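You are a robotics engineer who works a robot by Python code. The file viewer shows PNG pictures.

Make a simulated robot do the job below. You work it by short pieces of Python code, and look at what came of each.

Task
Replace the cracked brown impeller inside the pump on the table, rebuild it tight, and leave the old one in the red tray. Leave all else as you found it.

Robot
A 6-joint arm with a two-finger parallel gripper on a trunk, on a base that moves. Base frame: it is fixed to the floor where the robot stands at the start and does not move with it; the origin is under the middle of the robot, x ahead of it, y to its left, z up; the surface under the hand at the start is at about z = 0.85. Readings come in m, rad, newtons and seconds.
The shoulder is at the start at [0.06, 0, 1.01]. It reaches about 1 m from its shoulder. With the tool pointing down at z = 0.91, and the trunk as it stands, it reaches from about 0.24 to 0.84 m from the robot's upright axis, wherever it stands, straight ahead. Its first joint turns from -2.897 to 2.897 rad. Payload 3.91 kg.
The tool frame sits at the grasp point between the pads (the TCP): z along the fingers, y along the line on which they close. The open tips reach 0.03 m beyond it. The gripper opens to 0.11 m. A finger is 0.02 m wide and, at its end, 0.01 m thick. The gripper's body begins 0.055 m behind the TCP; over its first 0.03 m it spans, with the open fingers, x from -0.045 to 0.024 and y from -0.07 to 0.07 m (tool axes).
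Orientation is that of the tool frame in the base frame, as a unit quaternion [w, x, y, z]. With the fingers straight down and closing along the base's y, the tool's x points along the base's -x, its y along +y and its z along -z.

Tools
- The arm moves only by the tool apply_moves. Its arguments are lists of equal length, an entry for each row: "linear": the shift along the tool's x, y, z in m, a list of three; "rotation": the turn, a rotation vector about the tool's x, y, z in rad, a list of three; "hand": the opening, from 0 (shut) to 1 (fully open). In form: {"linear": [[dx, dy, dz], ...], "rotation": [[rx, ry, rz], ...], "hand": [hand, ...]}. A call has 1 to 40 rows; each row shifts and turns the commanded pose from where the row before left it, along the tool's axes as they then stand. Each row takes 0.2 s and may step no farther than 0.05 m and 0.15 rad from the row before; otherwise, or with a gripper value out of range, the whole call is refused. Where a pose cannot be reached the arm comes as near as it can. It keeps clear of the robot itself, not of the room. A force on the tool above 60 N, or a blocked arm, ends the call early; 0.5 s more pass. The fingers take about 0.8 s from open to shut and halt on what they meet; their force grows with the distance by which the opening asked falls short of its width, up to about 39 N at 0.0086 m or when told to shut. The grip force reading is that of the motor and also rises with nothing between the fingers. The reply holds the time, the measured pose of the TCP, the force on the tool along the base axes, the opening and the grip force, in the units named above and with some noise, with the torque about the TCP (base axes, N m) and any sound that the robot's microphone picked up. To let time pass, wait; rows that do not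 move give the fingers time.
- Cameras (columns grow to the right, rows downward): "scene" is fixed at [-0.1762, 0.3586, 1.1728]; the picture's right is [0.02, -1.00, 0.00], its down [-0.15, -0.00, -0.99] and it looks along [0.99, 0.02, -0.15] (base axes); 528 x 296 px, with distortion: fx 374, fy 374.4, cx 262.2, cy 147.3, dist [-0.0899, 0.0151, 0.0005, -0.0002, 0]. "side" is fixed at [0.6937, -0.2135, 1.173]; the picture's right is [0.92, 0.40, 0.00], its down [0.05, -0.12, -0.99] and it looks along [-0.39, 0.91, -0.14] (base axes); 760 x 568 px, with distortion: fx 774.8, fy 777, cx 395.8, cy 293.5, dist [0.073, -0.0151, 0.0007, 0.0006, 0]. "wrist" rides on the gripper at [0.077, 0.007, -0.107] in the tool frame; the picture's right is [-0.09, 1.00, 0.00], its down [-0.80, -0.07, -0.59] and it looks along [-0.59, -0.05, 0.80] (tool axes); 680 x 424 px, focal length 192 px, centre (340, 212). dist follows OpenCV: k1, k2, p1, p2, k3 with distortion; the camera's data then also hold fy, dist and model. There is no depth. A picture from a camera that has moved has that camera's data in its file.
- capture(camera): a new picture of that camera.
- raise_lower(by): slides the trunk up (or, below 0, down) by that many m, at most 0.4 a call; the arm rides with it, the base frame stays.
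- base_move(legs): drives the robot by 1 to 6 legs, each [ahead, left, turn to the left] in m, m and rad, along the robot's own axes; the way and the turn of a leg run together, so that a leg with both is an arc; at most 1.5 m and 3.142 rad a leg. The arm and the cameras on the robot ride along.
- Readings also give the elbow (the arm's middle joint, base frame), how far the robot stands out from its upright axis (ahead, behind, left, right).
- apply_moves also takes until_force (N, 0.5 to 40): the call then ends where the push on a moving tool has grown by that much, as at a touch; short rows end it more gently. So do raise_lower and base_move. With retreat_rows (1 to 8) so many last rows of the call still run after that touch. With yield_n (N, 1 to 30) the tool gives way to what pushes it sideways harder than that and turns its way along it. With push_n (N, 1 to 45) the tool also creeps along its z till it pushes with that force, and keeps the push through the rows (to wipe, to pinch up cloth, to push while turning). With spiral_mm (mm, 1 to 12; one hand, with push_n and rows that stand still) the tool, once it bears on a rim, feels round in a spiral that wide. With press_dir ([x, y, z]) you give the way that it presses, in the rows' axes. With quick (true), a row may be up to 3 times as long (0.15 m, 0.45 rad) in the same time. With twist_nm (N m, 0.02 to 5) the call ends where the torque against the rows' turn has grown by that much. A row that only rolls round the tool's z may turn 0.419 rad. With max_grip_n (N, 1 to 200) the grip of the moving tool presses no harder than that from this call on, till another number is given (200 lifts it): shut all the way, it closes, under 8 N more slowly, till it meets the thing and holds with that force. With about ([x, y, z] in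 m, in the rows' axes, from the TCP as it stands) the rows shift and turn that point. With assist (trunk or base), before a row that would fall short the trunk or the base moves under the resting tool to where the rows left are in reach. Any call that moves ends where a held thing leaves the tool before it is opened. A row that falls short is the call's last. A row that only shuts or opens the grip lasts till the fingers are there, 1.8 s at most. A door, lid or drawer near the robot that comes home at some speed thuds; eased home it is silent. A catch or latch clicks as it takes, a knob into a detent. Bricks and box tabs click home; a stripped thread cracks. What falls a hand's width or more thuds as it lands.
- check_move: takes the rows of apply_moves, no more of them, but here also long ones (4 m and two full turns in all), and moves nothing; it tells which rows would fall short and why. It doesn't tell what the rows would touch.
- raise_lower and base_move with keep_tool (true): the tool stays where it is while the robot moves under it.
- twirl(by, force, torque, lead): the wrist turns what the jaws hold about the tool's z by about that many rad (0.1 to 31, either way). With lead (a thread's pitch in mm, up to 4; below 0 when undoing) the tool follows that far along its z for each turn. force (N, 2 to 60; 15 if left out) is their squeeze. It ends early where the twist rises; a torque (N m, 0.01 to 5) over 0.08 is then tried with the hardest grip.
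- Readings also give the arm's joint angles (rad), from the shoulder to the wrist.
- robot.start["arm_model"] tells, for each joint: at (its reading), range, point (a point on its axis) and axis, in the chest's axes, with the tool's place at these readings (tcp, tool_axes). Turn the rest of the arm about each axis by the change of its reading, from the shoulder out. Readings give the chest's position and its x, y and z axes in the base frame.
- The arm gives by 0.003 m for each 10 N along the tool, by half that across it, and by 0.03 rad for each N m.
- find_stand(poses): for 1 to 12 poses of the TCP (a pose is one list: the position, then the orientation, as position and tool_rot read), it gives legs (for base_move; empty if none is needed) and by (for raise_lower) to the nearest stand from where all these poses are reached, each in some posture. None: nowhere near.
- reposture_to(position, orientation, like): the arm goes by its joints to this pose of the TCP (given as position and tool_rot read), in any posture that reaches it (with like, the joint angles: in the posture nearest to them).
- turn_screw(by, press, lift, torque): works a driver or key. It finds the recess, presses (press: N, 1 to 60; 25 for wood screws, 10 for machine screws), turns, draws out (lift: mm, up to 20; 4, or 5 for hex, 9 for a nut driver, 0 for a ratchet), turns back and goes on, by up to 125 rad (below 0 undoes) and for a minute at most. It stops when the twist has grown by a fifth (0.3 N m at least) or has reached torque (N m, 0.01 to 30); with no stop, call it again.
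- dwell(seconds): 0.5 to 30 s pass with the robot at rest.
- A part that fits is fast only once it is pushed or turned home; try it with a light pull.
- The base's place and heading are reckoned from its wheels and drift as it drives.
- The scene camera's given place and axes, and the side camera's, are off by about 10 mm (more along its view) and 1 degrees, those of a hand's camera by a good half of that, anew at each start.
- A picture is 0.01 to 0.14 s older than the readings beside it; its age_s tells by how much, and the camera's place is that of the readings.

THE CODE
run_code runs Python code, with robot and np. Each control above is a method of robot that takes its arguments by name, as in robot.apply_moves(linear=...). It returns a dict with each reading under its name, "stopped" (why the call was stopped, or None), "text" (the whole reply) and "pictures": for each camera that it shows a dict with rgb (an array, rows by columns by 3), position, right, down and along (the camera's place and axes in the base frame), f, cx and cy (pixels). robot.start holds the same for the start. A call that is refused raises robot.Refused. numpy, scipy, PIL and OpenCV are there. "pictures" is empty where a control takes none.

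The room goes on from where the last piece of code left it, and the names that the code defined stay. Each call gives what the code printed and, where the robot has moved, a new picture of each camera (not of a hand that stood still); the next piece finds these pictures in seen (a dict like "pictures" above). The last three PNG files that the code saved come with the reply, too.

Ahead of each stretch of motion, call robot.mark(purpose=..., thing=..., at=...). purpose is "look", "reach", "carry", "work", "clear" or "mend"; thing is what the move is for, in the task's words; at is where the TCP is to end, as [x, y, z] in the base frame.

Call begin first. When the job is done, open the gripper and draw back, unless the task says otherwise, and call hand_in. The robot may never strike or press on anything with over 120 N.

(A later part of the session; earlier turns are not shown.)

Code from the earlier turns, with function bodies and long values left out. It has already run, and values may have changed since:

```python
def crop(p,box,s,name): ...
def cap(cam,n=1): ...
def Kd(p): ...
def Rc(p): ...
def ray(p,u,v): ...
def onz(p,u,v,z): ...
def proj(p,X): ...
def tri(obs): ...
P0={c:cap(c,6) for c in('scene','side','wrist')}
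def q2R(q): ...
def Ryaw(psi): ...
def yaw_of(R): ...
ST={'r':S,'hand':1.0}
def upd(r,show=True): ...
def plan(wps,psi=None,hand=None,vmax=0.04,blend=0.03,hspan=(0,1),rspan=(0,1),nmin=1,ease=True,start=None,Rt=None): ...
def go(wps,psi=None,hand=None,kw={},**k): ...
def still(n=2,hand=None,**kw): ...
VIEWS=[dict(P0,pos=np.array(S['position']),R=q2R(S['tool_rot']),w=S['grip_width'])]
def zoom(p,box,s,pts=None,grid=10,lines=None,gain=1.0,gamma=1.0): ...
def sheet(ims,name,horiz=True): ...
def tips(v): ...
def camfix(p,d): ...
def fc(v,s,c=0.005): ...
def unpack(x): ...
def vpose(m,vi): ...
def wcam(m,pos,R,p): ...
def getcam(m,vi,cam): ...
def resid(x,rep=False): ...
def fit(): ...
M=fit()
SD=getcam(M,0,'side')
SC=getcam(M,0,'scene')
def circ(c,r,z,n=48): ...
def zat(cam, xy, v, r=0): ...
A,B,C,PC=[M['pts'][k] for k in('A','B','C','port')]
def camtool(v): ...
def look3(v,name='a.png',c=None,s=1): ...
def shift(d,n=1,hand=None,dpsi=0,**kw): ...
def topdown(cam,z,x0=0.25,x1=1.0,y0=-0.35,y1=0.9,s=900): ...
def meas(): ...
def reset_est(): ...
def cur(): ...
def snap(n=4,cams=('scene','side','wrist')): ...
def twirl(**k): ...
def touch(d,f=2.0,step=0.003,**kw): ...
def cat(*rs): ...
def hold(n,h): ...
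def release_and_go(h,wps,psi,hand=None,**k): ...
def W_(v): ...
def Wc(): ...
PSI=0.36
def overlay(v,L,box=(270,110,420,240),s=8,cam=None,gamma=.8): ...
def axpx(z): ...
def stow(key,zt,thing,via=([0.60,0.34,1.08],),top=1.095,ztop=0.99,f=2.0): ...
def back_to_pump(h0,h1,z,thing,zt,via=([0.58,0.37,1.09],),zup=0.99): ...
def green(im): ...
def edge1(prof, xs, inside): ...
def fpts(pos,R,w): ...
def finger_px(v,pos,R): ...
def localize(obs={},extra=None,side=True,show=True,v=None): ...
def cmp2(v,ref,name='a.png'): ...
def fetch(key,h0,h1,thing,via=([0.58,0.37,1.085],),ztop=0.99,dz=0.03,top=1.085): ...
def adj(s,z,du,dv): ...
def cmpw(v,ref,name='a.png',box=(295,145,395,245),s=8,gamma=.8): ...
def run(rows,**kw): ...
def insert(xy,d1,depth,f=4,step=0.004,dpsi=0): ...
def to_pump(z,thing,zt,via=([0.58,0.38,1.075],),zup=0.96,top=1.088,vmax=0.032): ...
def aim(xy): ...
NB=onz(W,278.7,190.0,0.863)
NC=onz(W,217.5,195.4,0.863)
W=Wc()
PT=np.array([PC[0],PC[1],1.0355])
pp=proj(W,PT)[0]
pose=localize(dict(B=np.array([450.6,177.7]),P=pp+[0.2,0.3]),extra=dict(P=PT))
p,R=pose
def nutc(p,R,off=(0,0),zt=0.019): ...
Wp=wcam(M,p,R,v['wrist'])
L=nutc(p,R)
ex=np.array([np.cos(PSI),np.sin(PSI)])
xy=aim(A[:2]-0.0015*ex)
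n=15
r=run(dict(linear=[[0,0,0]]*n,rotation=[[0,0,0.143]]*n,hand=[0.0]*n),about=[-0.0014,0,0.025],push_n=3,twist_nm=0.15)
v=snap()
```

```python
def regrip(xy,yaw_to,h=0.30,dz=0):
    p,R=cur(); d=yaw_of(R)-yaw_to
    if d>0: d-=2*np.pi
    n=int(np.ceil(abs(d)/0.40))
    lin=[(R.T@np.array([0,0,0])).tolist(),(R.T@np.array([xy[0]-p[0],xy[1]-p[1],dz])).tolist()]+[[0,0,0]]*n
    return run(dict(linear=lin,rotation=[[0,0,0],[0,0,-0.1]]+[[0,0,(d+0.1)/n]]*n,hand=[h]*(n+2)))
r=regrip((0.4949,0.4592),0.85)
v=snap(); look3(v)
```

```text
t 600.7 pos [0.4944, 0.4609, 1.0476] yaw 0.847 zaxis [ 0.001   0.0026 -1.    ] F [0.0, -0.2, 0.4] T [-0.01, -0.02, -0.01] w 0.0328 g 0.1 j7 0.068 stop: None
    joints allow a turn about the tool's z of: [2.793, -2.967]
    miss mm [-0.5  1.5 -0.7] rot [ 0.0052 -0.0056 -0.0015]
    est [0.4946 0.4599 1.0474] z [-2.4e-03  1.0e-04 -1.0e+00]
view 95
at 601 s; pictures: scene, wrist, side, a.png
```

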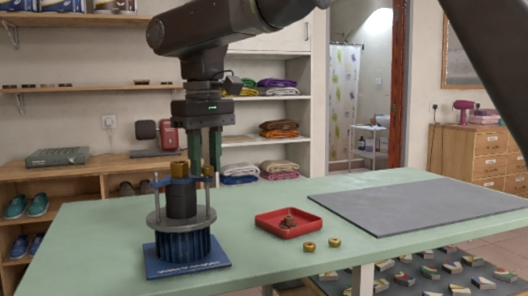

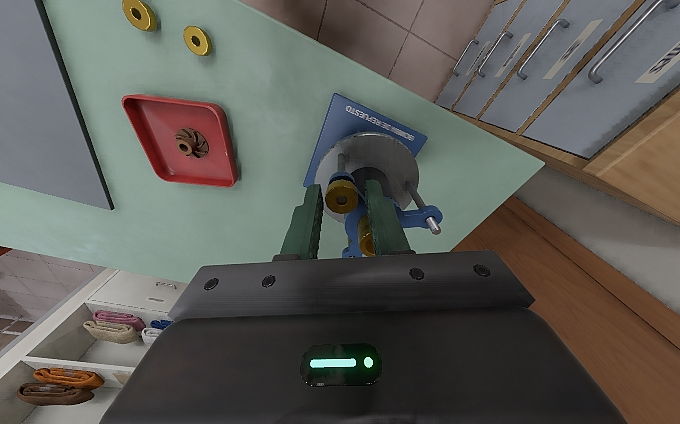

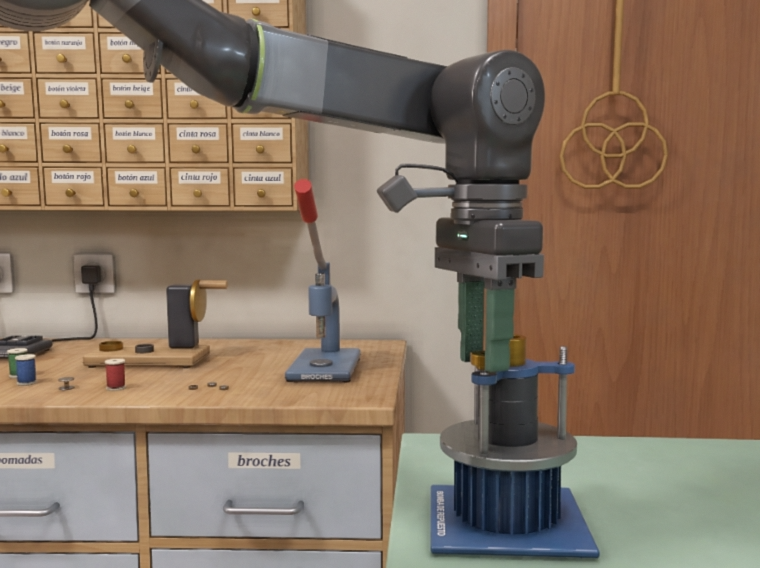

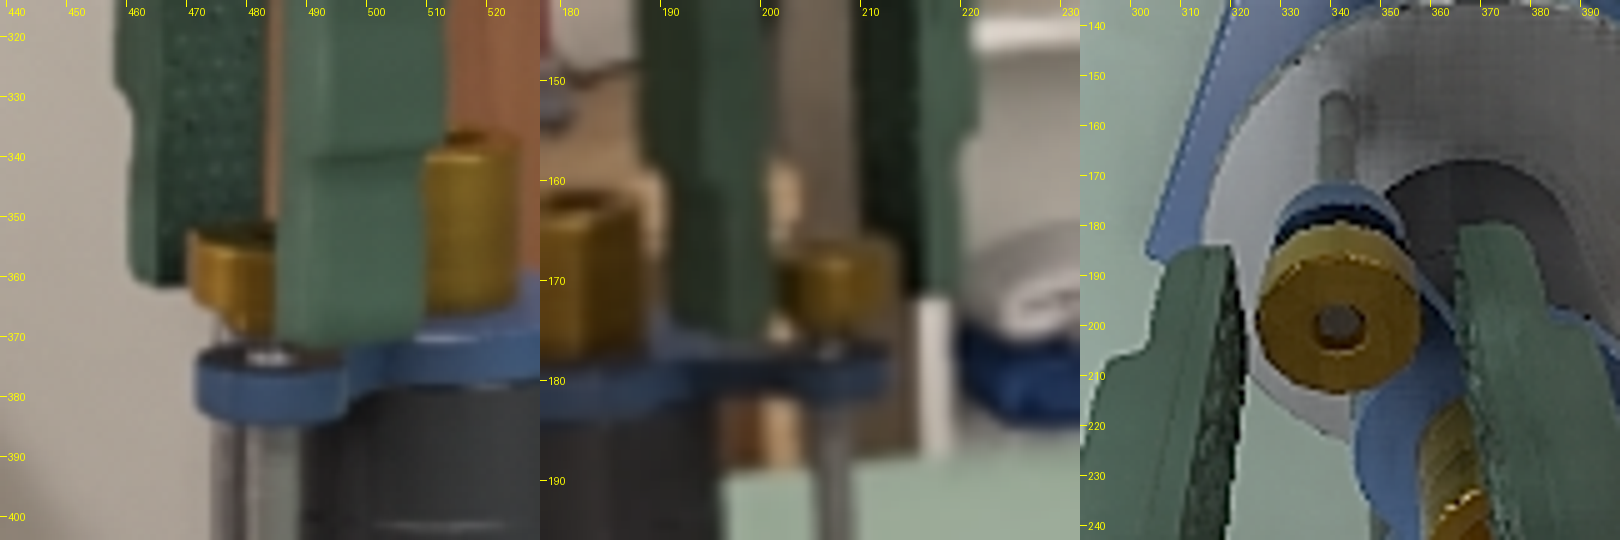

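```python
r=run(dict(linear=[[0,-0.0011,0]],rotation=[[0,0,0]],hand=[0.0]),max_grip_n=15)
r=twirl(by=30,lead=1.25,force=15,torque=0.08)
print(r['text'])
v=snap(); look3(v)
```

```text
t 601.6 pos [0.4947, 0.4603, 1.0477] yaw 0.841 zaxis [ 0.  0. -1.] F [-0.8, -0.1, 0.3] T [0.01, -0.02, -0.01] w 0.0254 g 13.5 j7 0.075 stop: None
    joints allow a turn about the tool's z of: [2.793, -2.967]
    miss mm [-0.   0.   0.5] rot [ 0.0002 -0.0031 -0.0083]
    est [0.4954 0.4592 1.0476] z [-1.3e-03  2.0e-04 -1.0e+00]
t 660.6 pos [0.4943, 0.46, 1.0452] yaw -1.610 zaxis [ 0.0085  0.0027 -1.    ] F [0.0, 1.0, -0.7] T [0.0, 0.01, 0.01] w 0.0398 g 0.1 j7 2.525 stop: None
    mean force: [0.28, -0.07, -0.15] | fingers rolled: 18.151 | strokes: 7
time_s: 660.6
position: [0.4943, 0.46, 1.0452]
tool_rot: [0.002, 0.721, 0.693, 0.004]
ft_force: [0.0, 1.0, -0.7]
mean force: [0.28, -0.07, -0.15]
wrist_torque: [0.0, 0.01, 0.01]
grip_width: 0.0398
grasp_force: 0.1
joint angles: [-0.916, 0.803, 0.0, 0.892, -0.003, 1.44, 2.525]
elbow: [0.2267, 0.2183, 1.3464]
trunk travel left (down, up): [-0.425, 0.115]
robot x, y, heading: [-0.0004, 0.0024, 0.005]
stands out: [0.552, 0.28, 0.562, 0.28]
chest position: [0.0003, 0.0019, 1.0094]
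chest axes: [[1.0, 0.0, -0.0009], [0.0, 1.0, -0.0017], [0.0009, 0.0017, 1.0]]
fingers rolled: 18.151
strokes: 7
view 96
at 661 s; pictures: scene, wrist, side, a.png
```

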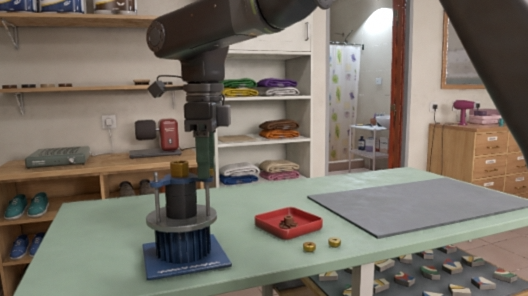

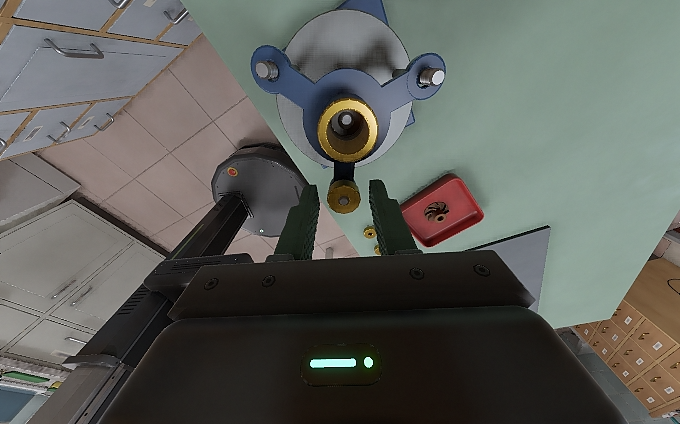

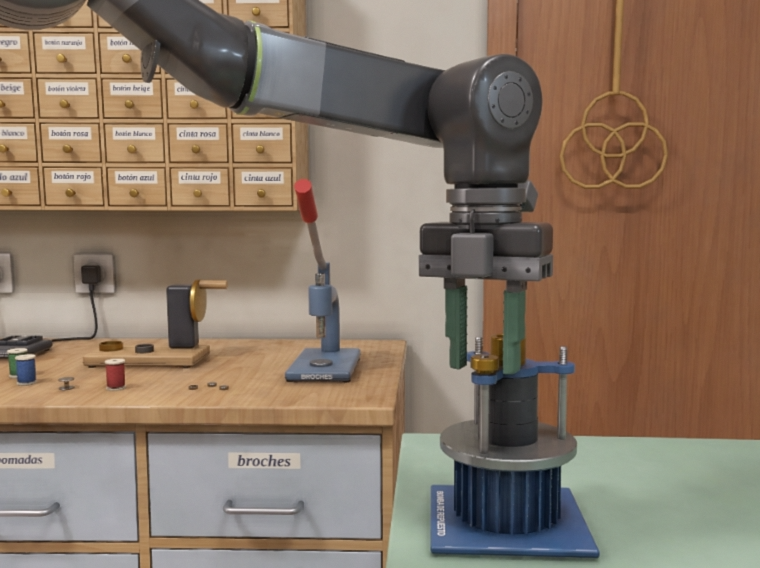

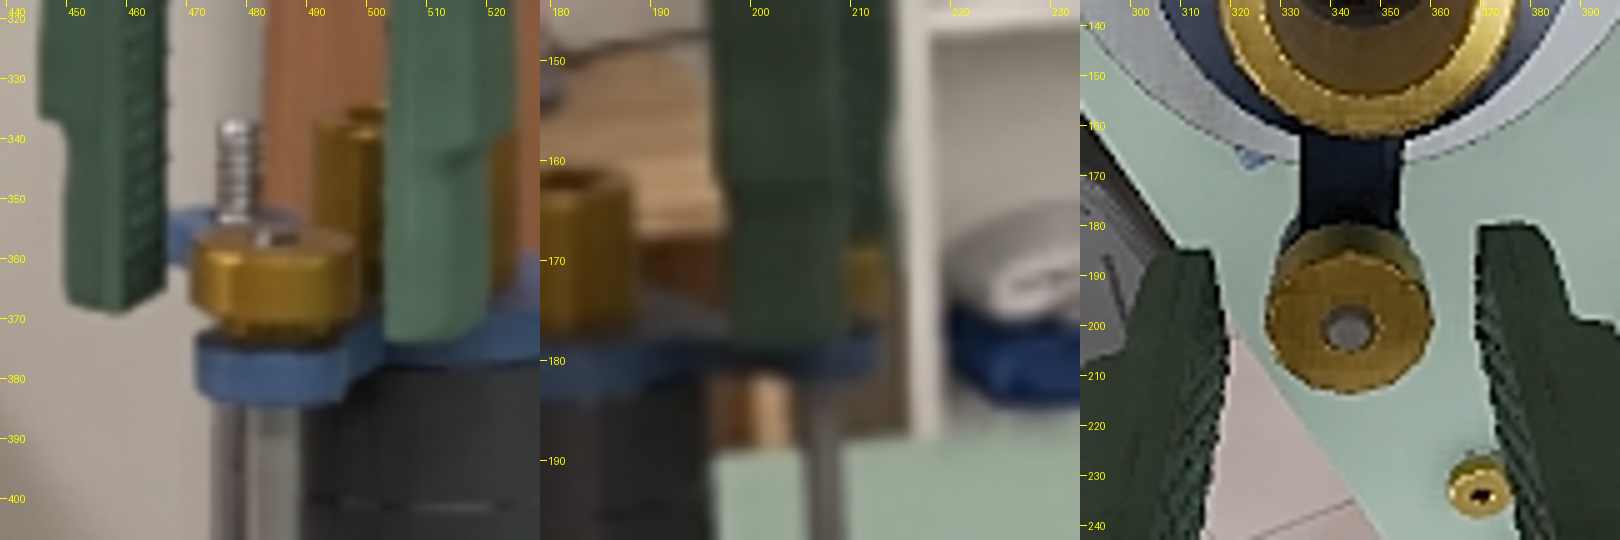

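```python
r=twirl(by=14,lead=1.25,force=15,torque=0.08)
print(r['text'])
v=snap(); look3(v)
sheet([zoom(v['side'],(460,325,590,395),7),zoom(P0['side'],(460,325,590,395),7)],'b.png')
```

```text
t 720.4 pos [0.4972, 0.4586, 1.0417] yaw 0.106 zaxis [ 0.0182 -0.003  -0.9998] F [0.0, -1.2, -0.1] T [0.0, -0.04, 0.02] w 0.0388 g 0.1 j7 0.817 stop: None
    mean force: [0.37, -0.64, 0.64] | fingers rolled: 13.998 | strokes: 6
time_s: 720.4
position: [0.4972, 0.4586, 1.0417]
tool_rot: [0.009, -0.053, 0.999, -0.002]
ft_force: [0.0, -1.2, -0.1]
mean force: [0.37, -0.64, 0.64]
wrist_torque: [0.0, -0.04, 0.02]
grip_width: 0.0388
grasp_force: 0.1
joint angles: [-0.92, 0.805, 0.0, 0.899, -0.016, 1.428, 0.817]
elbow: [0.227, 0.2201, 1.3428]
trunk travel left (down, up): [-0.425, 0.115]
robot x, y, heading: [-0.0004, 0.0024, 0.005]
stands out: [0.543, 0.28, 0.549, 0.28]
chest position: [0.0003, 0.0018, 1.0094]
chest axes: [[1.0, 0.0, -0.0009], [0.0, 1.0, -0.0016], [0.0009, 0.0016, 1.0]]
fingers rolled: 13.998
strokes: 6
view 97
at 720 s; pictures: scene, wrist, side, a.png, b.png
```

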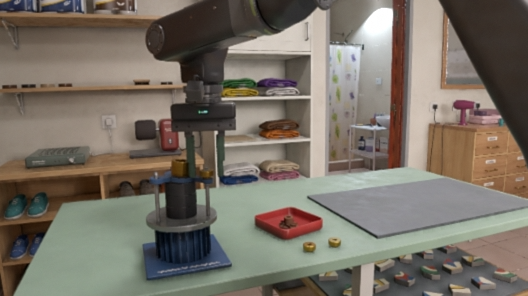

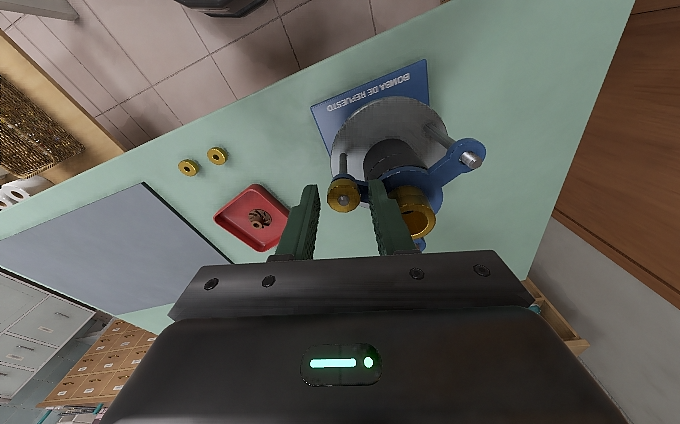

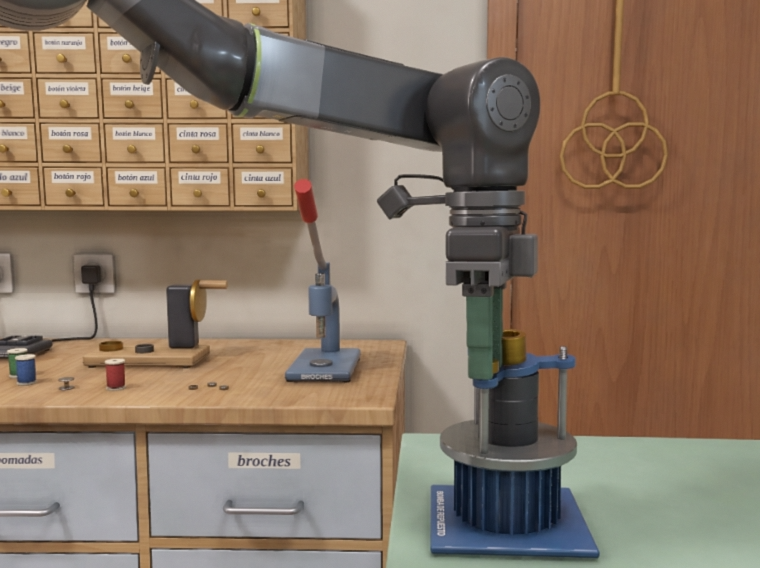

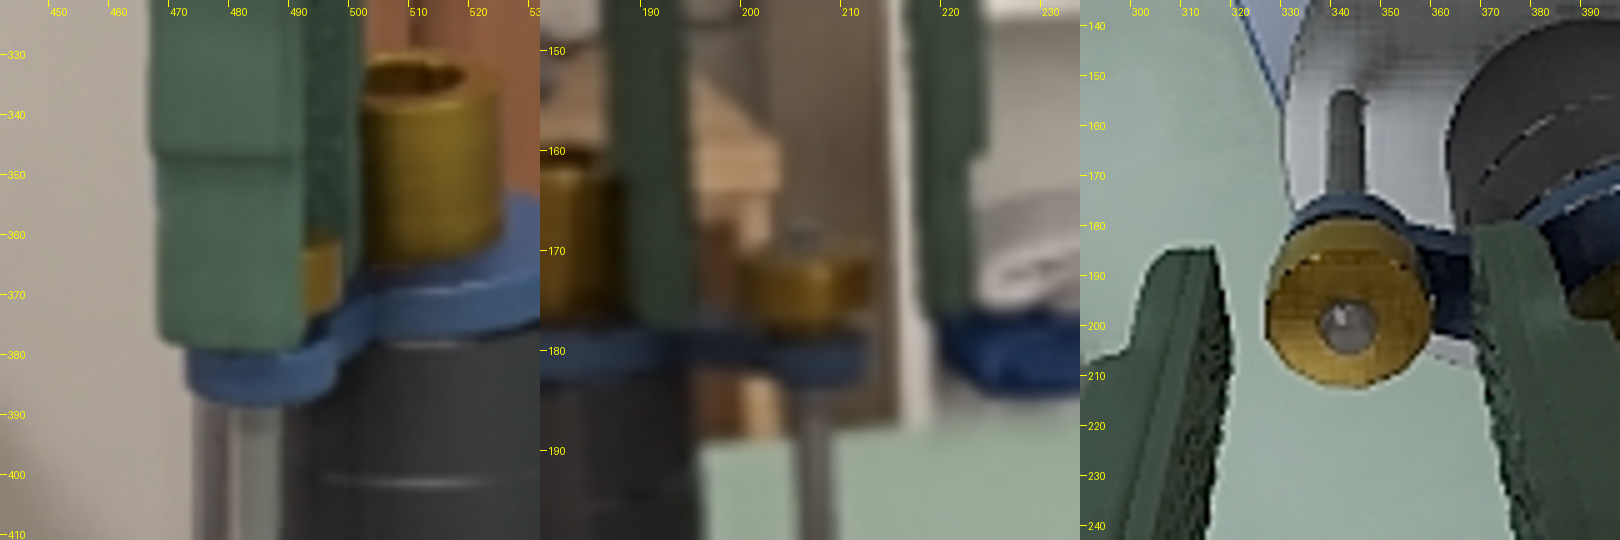

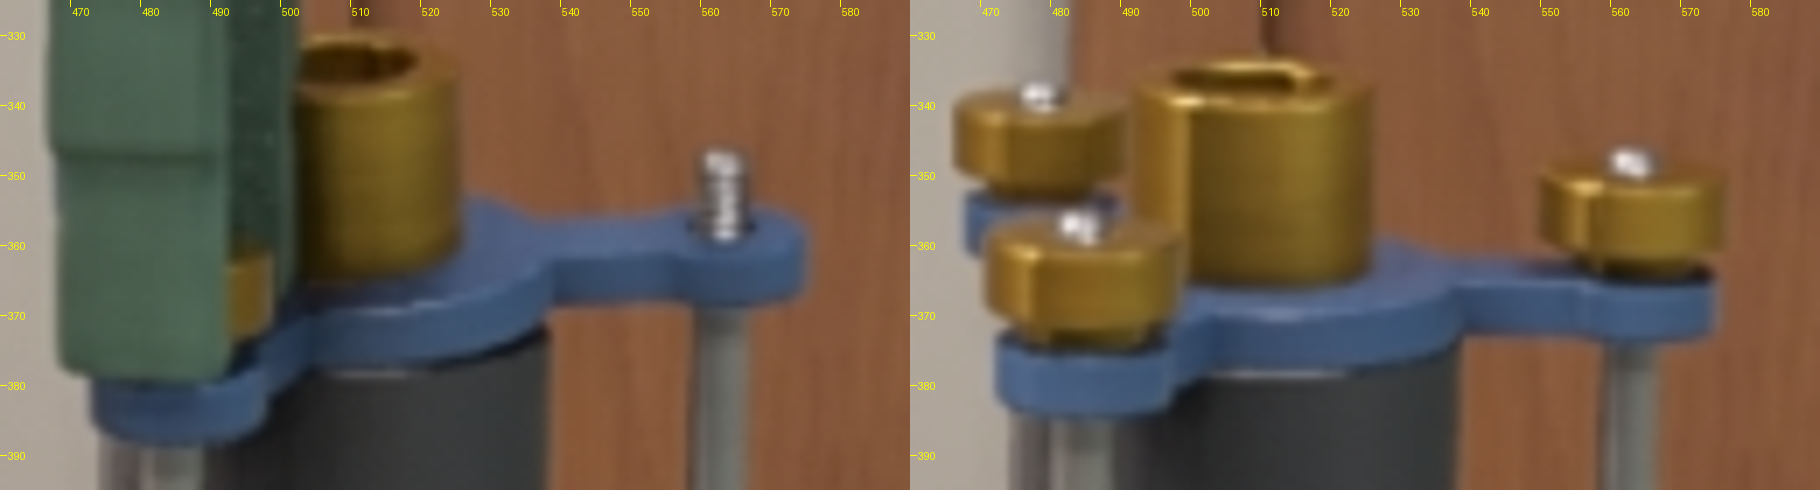

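```python
v=VIEWS[-1]
sheet([zoom(x['side'],(462,345,508,391),14,gamma=.8,grid=5) for x in (VIEWS[96],v,P0)],'a.png')
sheet([zoom(x['scene'],(145,155,220,200),12,gamma=.7,grid=5) for x in (v,VIEWS[1])],'b.png')
sheet([zoom(x['side'],(440,325,600,470),6,gamma=.7) for x in (v,P0)],'c.png')
```

```text
at 720 s; pictures: a.png, b.png, c.png
```

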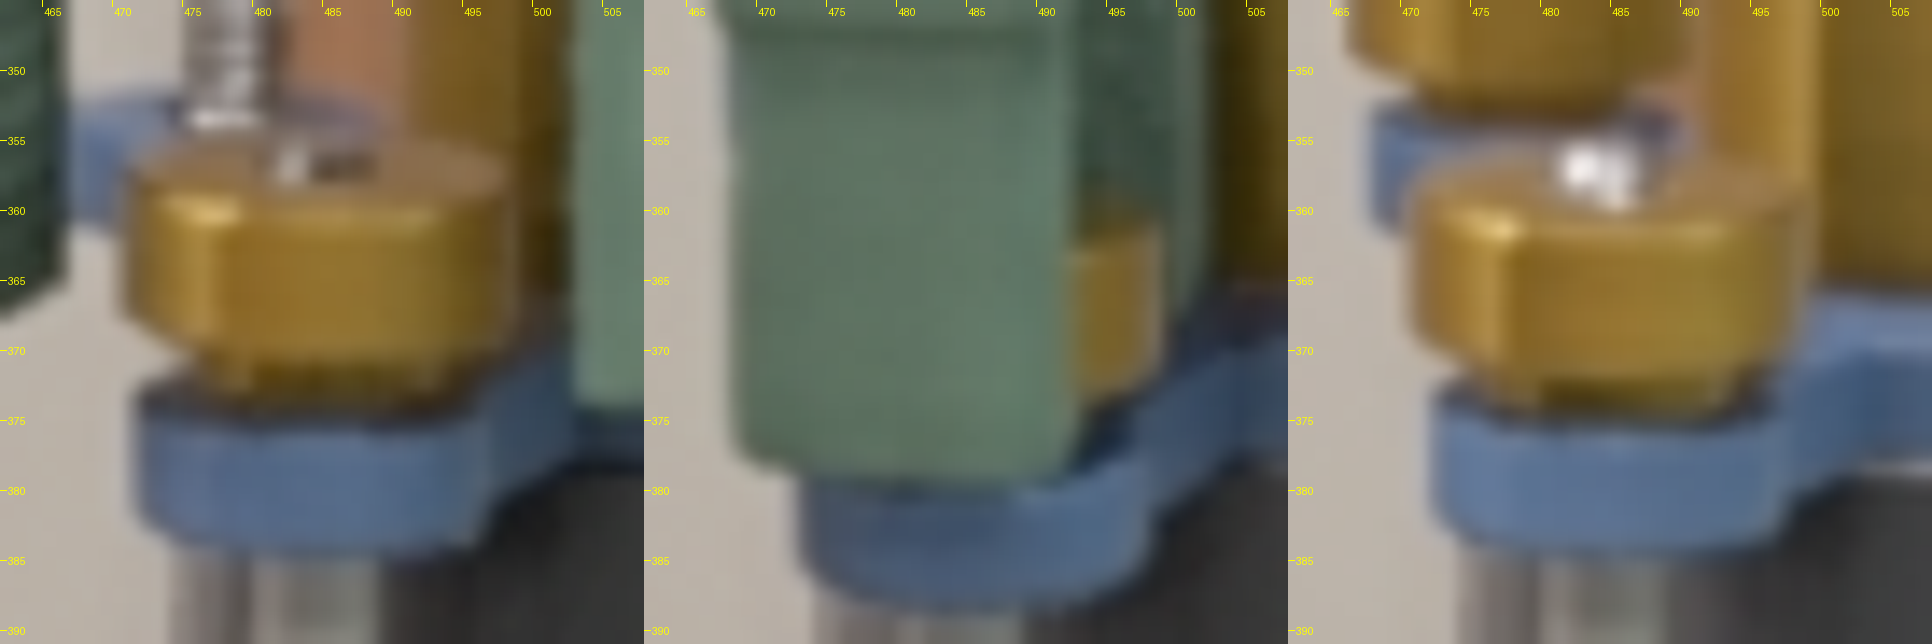

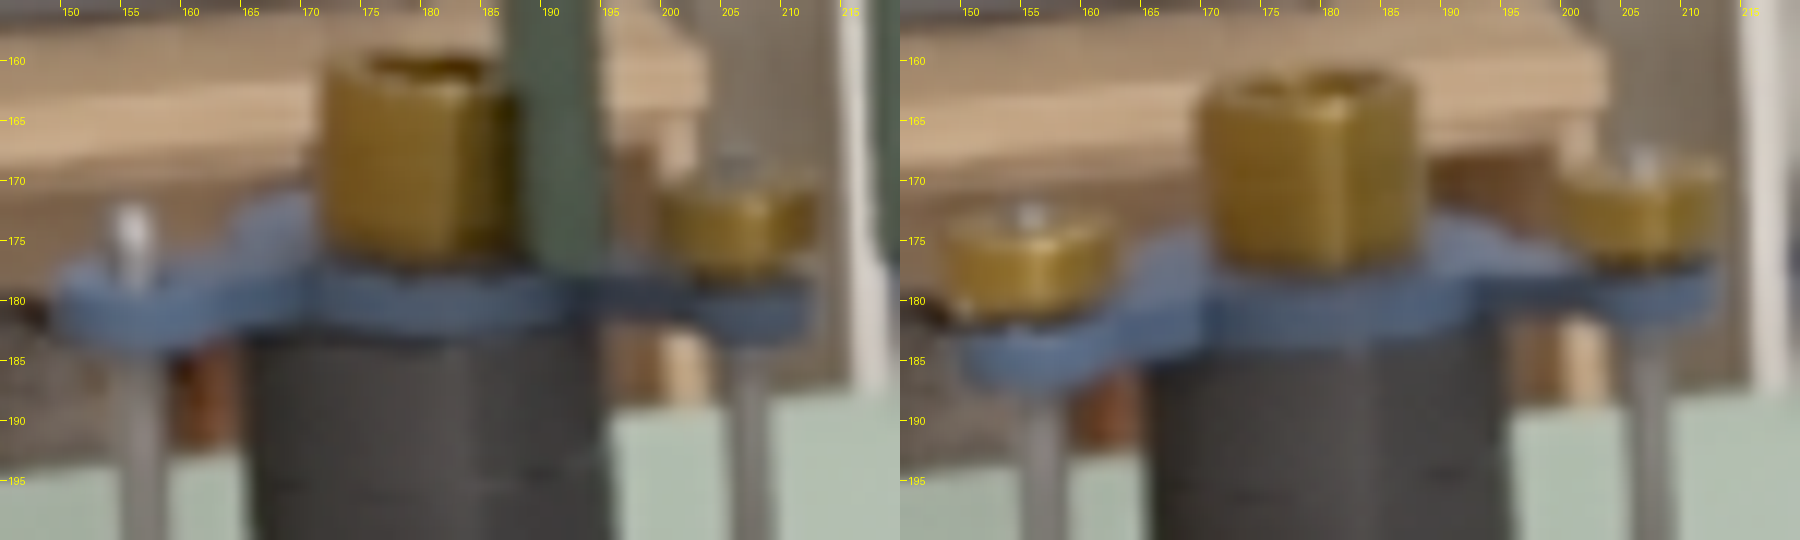

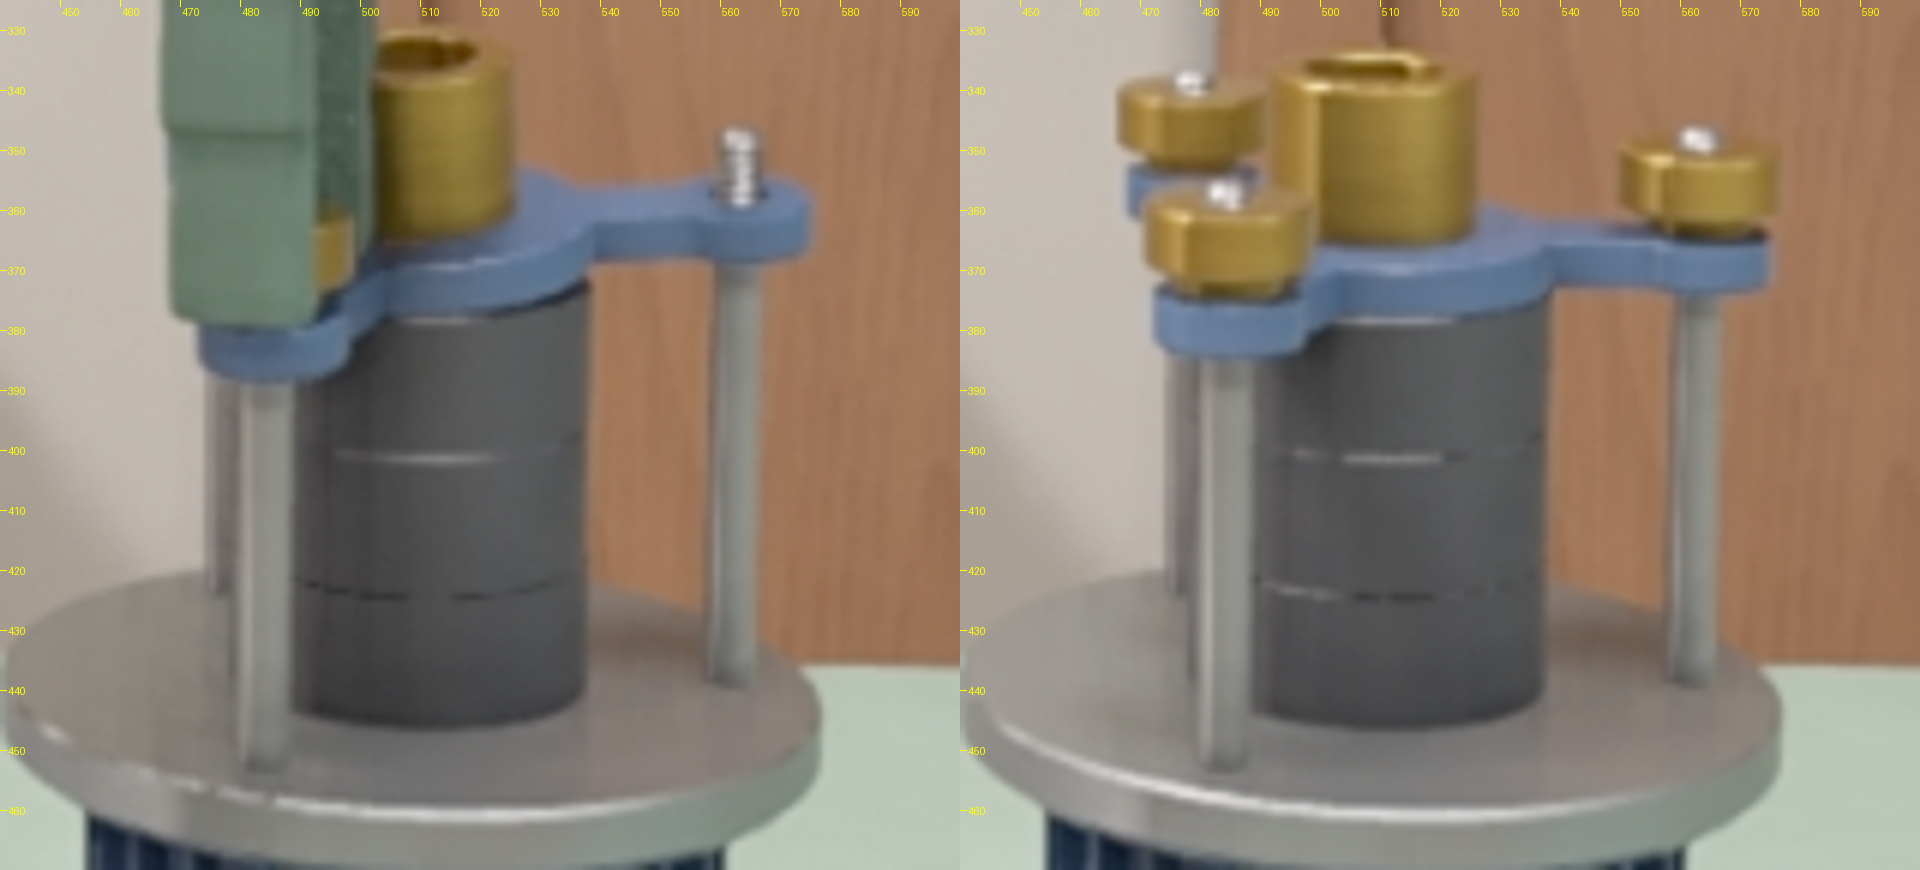

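```python
robot.mark(purpose='mend',thing='first thumb nut',at=[0.495,0.459,1.044])
p,R=cur(); print(p,R[:,2])
r=go([[p[0]-0.0012,p[1]+0.0003,p[2]+0.0005]],yaw_of(R),hand=0.29)
r=twirl(by=-10,lead=-1.25,force=15)
print(r['text'])
v=snap(); look3(v)
sheet([zoom(v['side'],(460,325,590,395),7),zoom(P0['side'],(460,325,590,395),7)],'b.png')
```

```text
[0.49699476 0.4593897  1.04149415] [ 0.01862351 -0.00259046 -0.99982321]
t 721.2 pos [0.4942, 0.4605, 1.0434] yaw 0.106 zaxis [-1.e-04  2.e-03 -1.e+00] F [0.4, 0.0, -1.2] T [0.04, 0.0, 0.06] w 0.0325 g 0.1 j7 0.808 stop: None
    joints allow a turn about the tool's z of: [2.094, -3.665]
    miss mm [-1.3  0.   0.7] rot [ 0.0031 -0.0006 -0.0007]
    est [0.4951 0.4597 1.0424] z [ 3.0e-04  1.5e-03 -1.0e+00]
t 767.1 pos [0.4949, 0.4602, 1.0452] yaw 0.679 zaxis [-0.004   0.0113 -0.9999] F [0.5, -0.1, 0.1] T [-0.02, 0.01, -0.03] w 0.0373 g 0.0 j7 0.229 stop: None
    mean force: [-0.22, 0.09, 0.14] | fingers rolled: -10.001 | strokes: 5
time_s: 767.1
position: [0.4949, 0.4602, 1.0452]
tool_rot: [0.0, -0.333, 0.943, 0.006]
ft_force: [0.5, -0.1, 0.1]
mean force: [-0.22, 0.09, 0.14]
wrist_torque: [-0.02, 0.01, -0.03]
grip_width: 0.0373
grasp_force: 0.0
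joint angles: [-0.911, 0.805, 0.0, 0.887, 0.01, 1.442, 0.229]
elbow: [0.2278, 0.2168, 1.3434]
trunk travel left (down, up): [-0.425, 0.115]
robot x, y, heading: [-0.0004, 0.0024, 0.005]
stands out: [0.55, 0.28, 0.546, 0.28]
chest position: [0.0003, 0.0019, 1.0094]
chest axes: [[1.0, 0.0, -0.0009], [0.0, 1.0, -0.0017], [0.0009, 0.0017, 1.0]]
fingers rolled: -10.001
strokes: 5
view 98
at 767 s; pictures: scene, wrist, side, a.png, b.png
```

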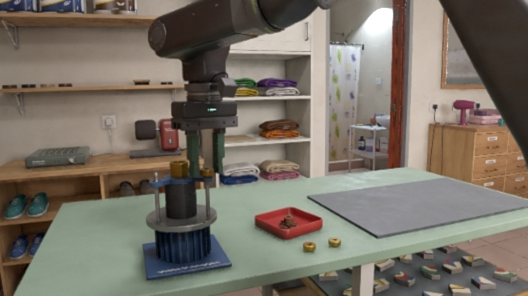

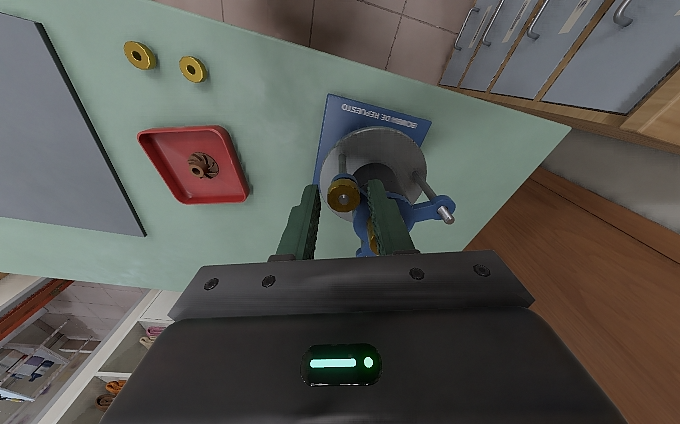

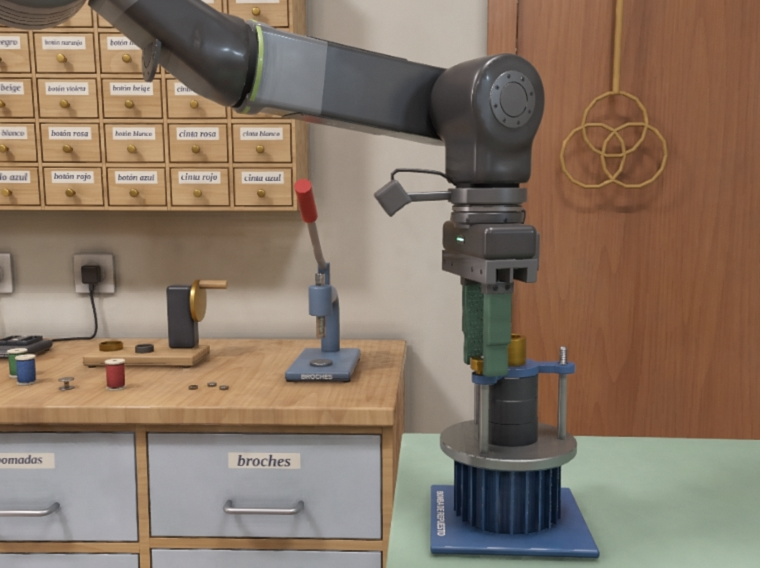

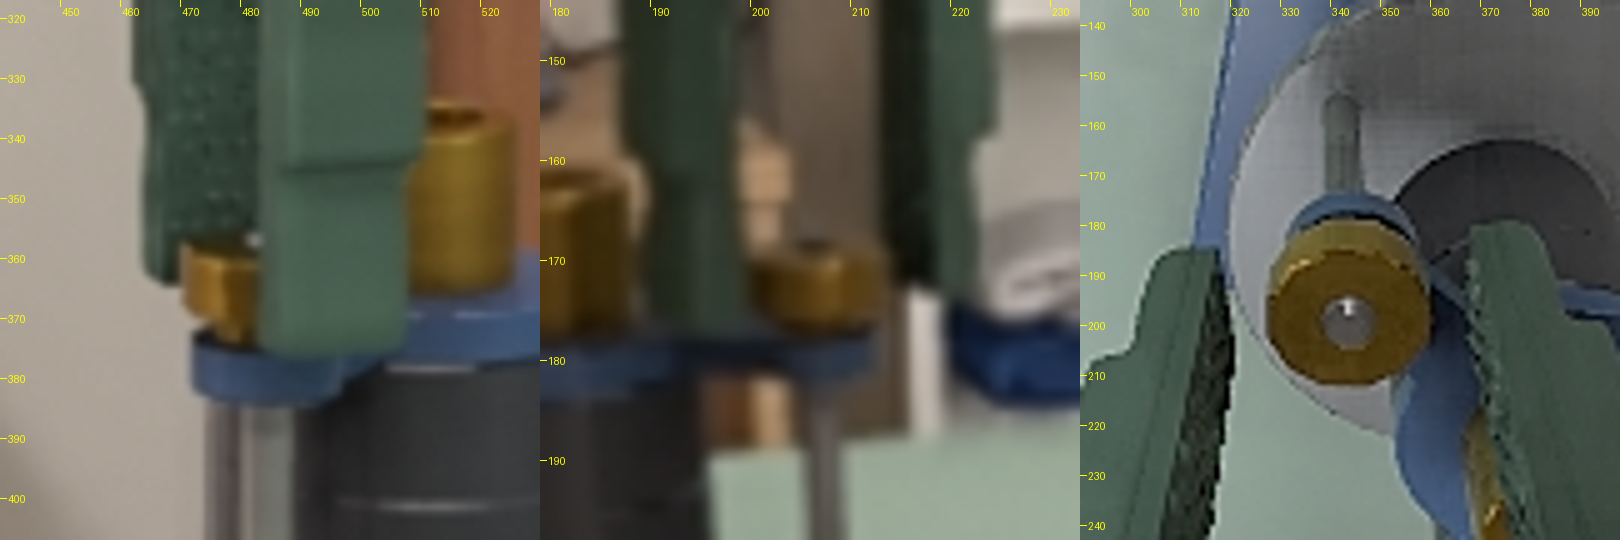

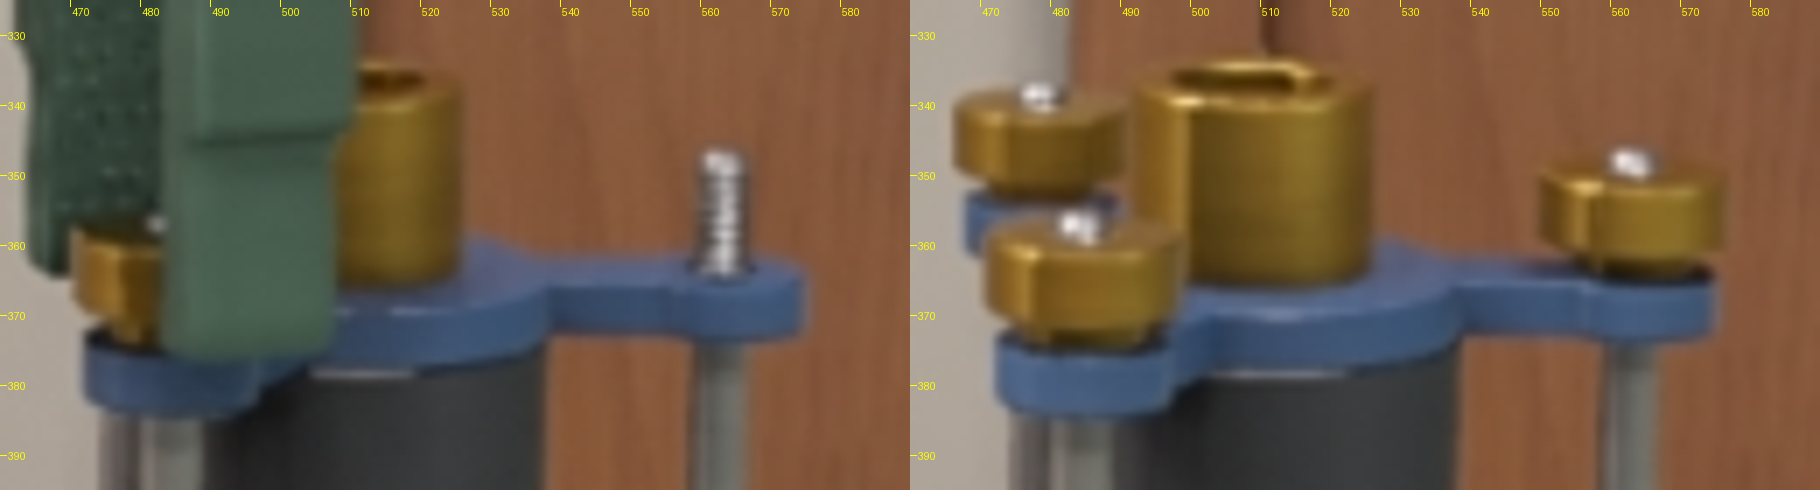

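```python
p,R=cur(); s=NB+np.r_[0.0008*ex,0]
robot.mark(purpose='reach',thing='second thumb nut',at=[round(s[0],4),round(s[1],4),0.882])
r=go([[p[0],p[1],1.085],[s[0],s[1],1.07],[s[0],s[1],0.905]],PSI,hand=0.37,vmax=0.045,blend=[0.02,0.08],hspan=(0.3,0.7),rspan=(0.1,0.7))
v=snap()
L=[circ(x,0.0128,0.863) for x in (NB,NC)]+[circ(x,0.0045,0.863) for x in (NB,NC)]
sheet([overlay(v,L,box=(255,160,385,215),s=12)],'a.png')
sheet([zoom(x['side'],(460,325,590,395),7) for x in (v,P0)],'b.png')
```

```text
t 769.7 pos [0.5322, 0.2684, 0.9053] yaw 0.366 zaxis [-0.0027  0.0036 -1.    ] F [-0.1, -0.2, 0.0] T [-0.04, 0.01, -0.01] w 0.0407 g 0.1 j7 0.267 stop: None
    joints allow a turn about the tool's z of: [2.618, -3.142]
    miss mm [2.8 1.1 0.3] rot [0.0029 0.0014 0.0072]
    est [0.5317 0.2678 0.9052] z [-7.0e-04  1.5e-03 -1.0e+00]
view 99
at 770 s; pictures: scene, wrist, side, a.png, b.png
```

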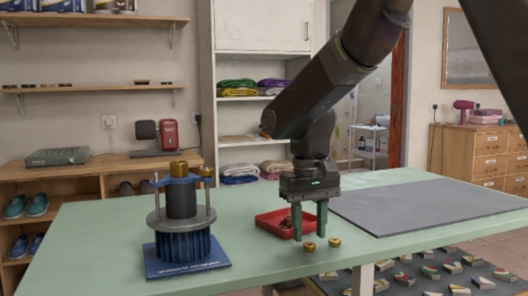

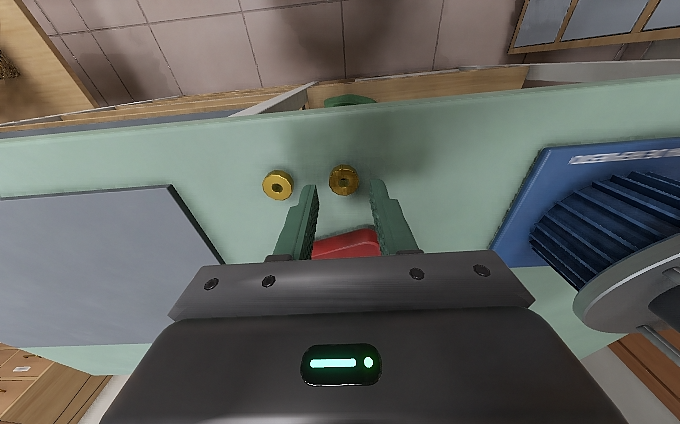

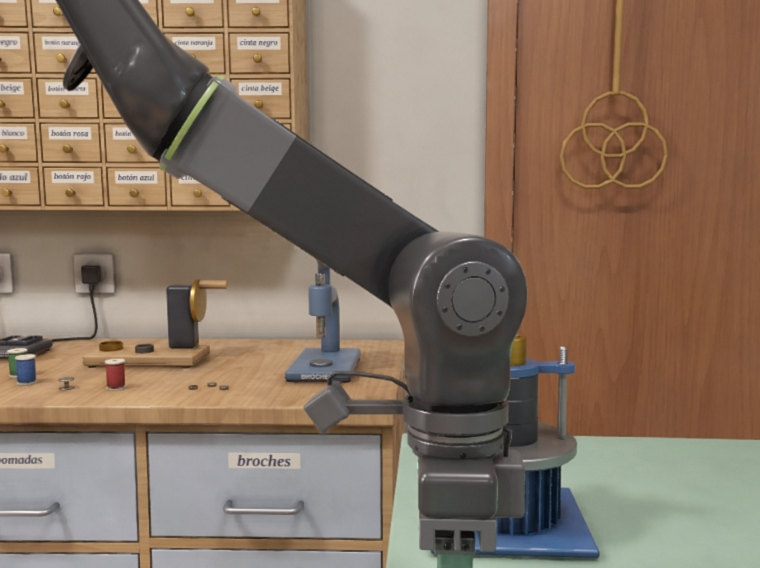

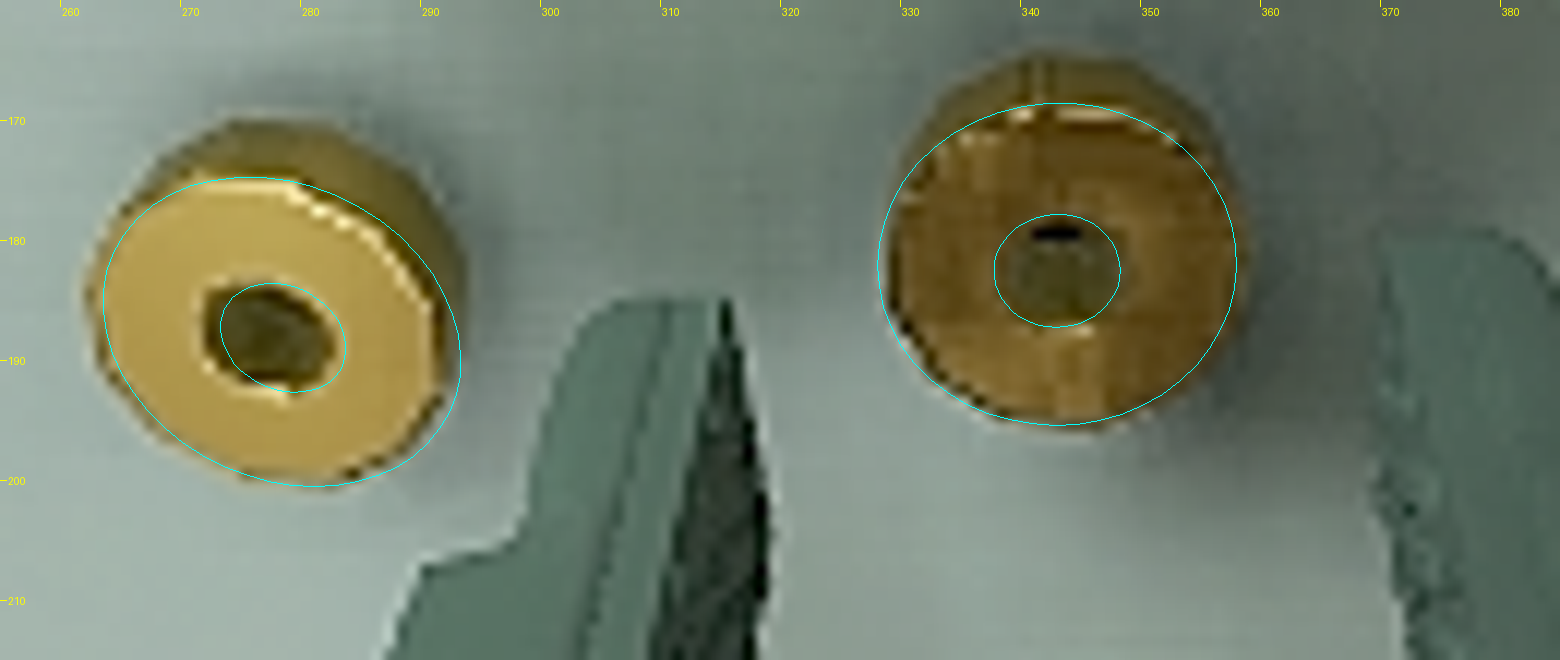

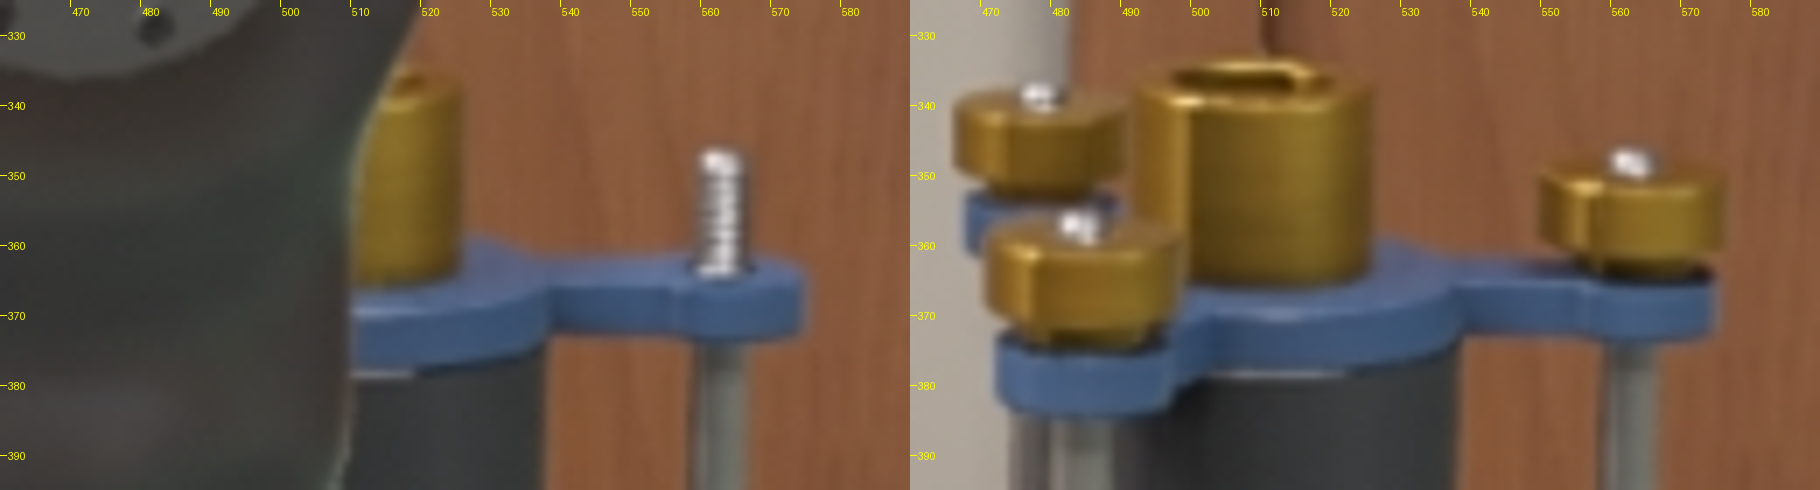

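```python
W=Wc()
NB2=onz(W,343.4,182.9,0.863); NC2=onz(W,277.2,188.0,0.863); print(NB2,NC2)
xy=aim(NB2[:2]+0.0005*ex)
go([[xy[0],xy[1],0.8812]],PSI,hand=0.33,vmax=0.012)
r=still(1,hand=0.0,max_grip_n=25)
v=snap(); cmpw(v,VIEWS[91])
print(axpx(0.0187))
```

```text
[0.52931092 0.26716265 0.863     ] [0.54976203 0.21294723 0.863     ]
correction mm [-1.96 -0.49]
t 770.9 pos [0.5302, 0.2689, 0.8797] yaw 0.358 zaxis [ 3.9e-03  7.0e-04 -1.0e+00] F [-0.4, -0.3, 0.4] T [0.03, 0.05, 0.04] w 0.0359 g 0.0 j7 0.283 stop: None
    joints allow a turn about the tool's z of: [2.618, -3.142]
    miss mm [-0.2  0.5 -1. ] rot [ 0.0007 -0.0042 -0.0012]
    est [0.5297 0.2675 0.8808] z [ 1.4e-03  2.0e-04 -1.0e+00]
t 771.9 pos [0.5302, 0.2689, 0.8798] yaw 0.358 zaxis [-0.0016 -0.0023 -1.    ] F [0.8, 0.2, 0.1] T [0.0, 0.0, 0.03] w 0.0235 g 22.4 j7 0.283 stop: None
    mean force: [-0.08, 0.04, 0.23] | joints allow a turn about the tool's z of: [2.618, -3.142]
    miss mm [ 0.2  1.3 -0.8] rot [-0.0025  0.0027 -0.0022]
    est [0.5297 0.2679 0.8806] z [ 7.e-04 -4.e-04 -1.e+00]
view 100
[343.7 200.3]
at 772 s; pictures: scene, wrist, side, a.png
```

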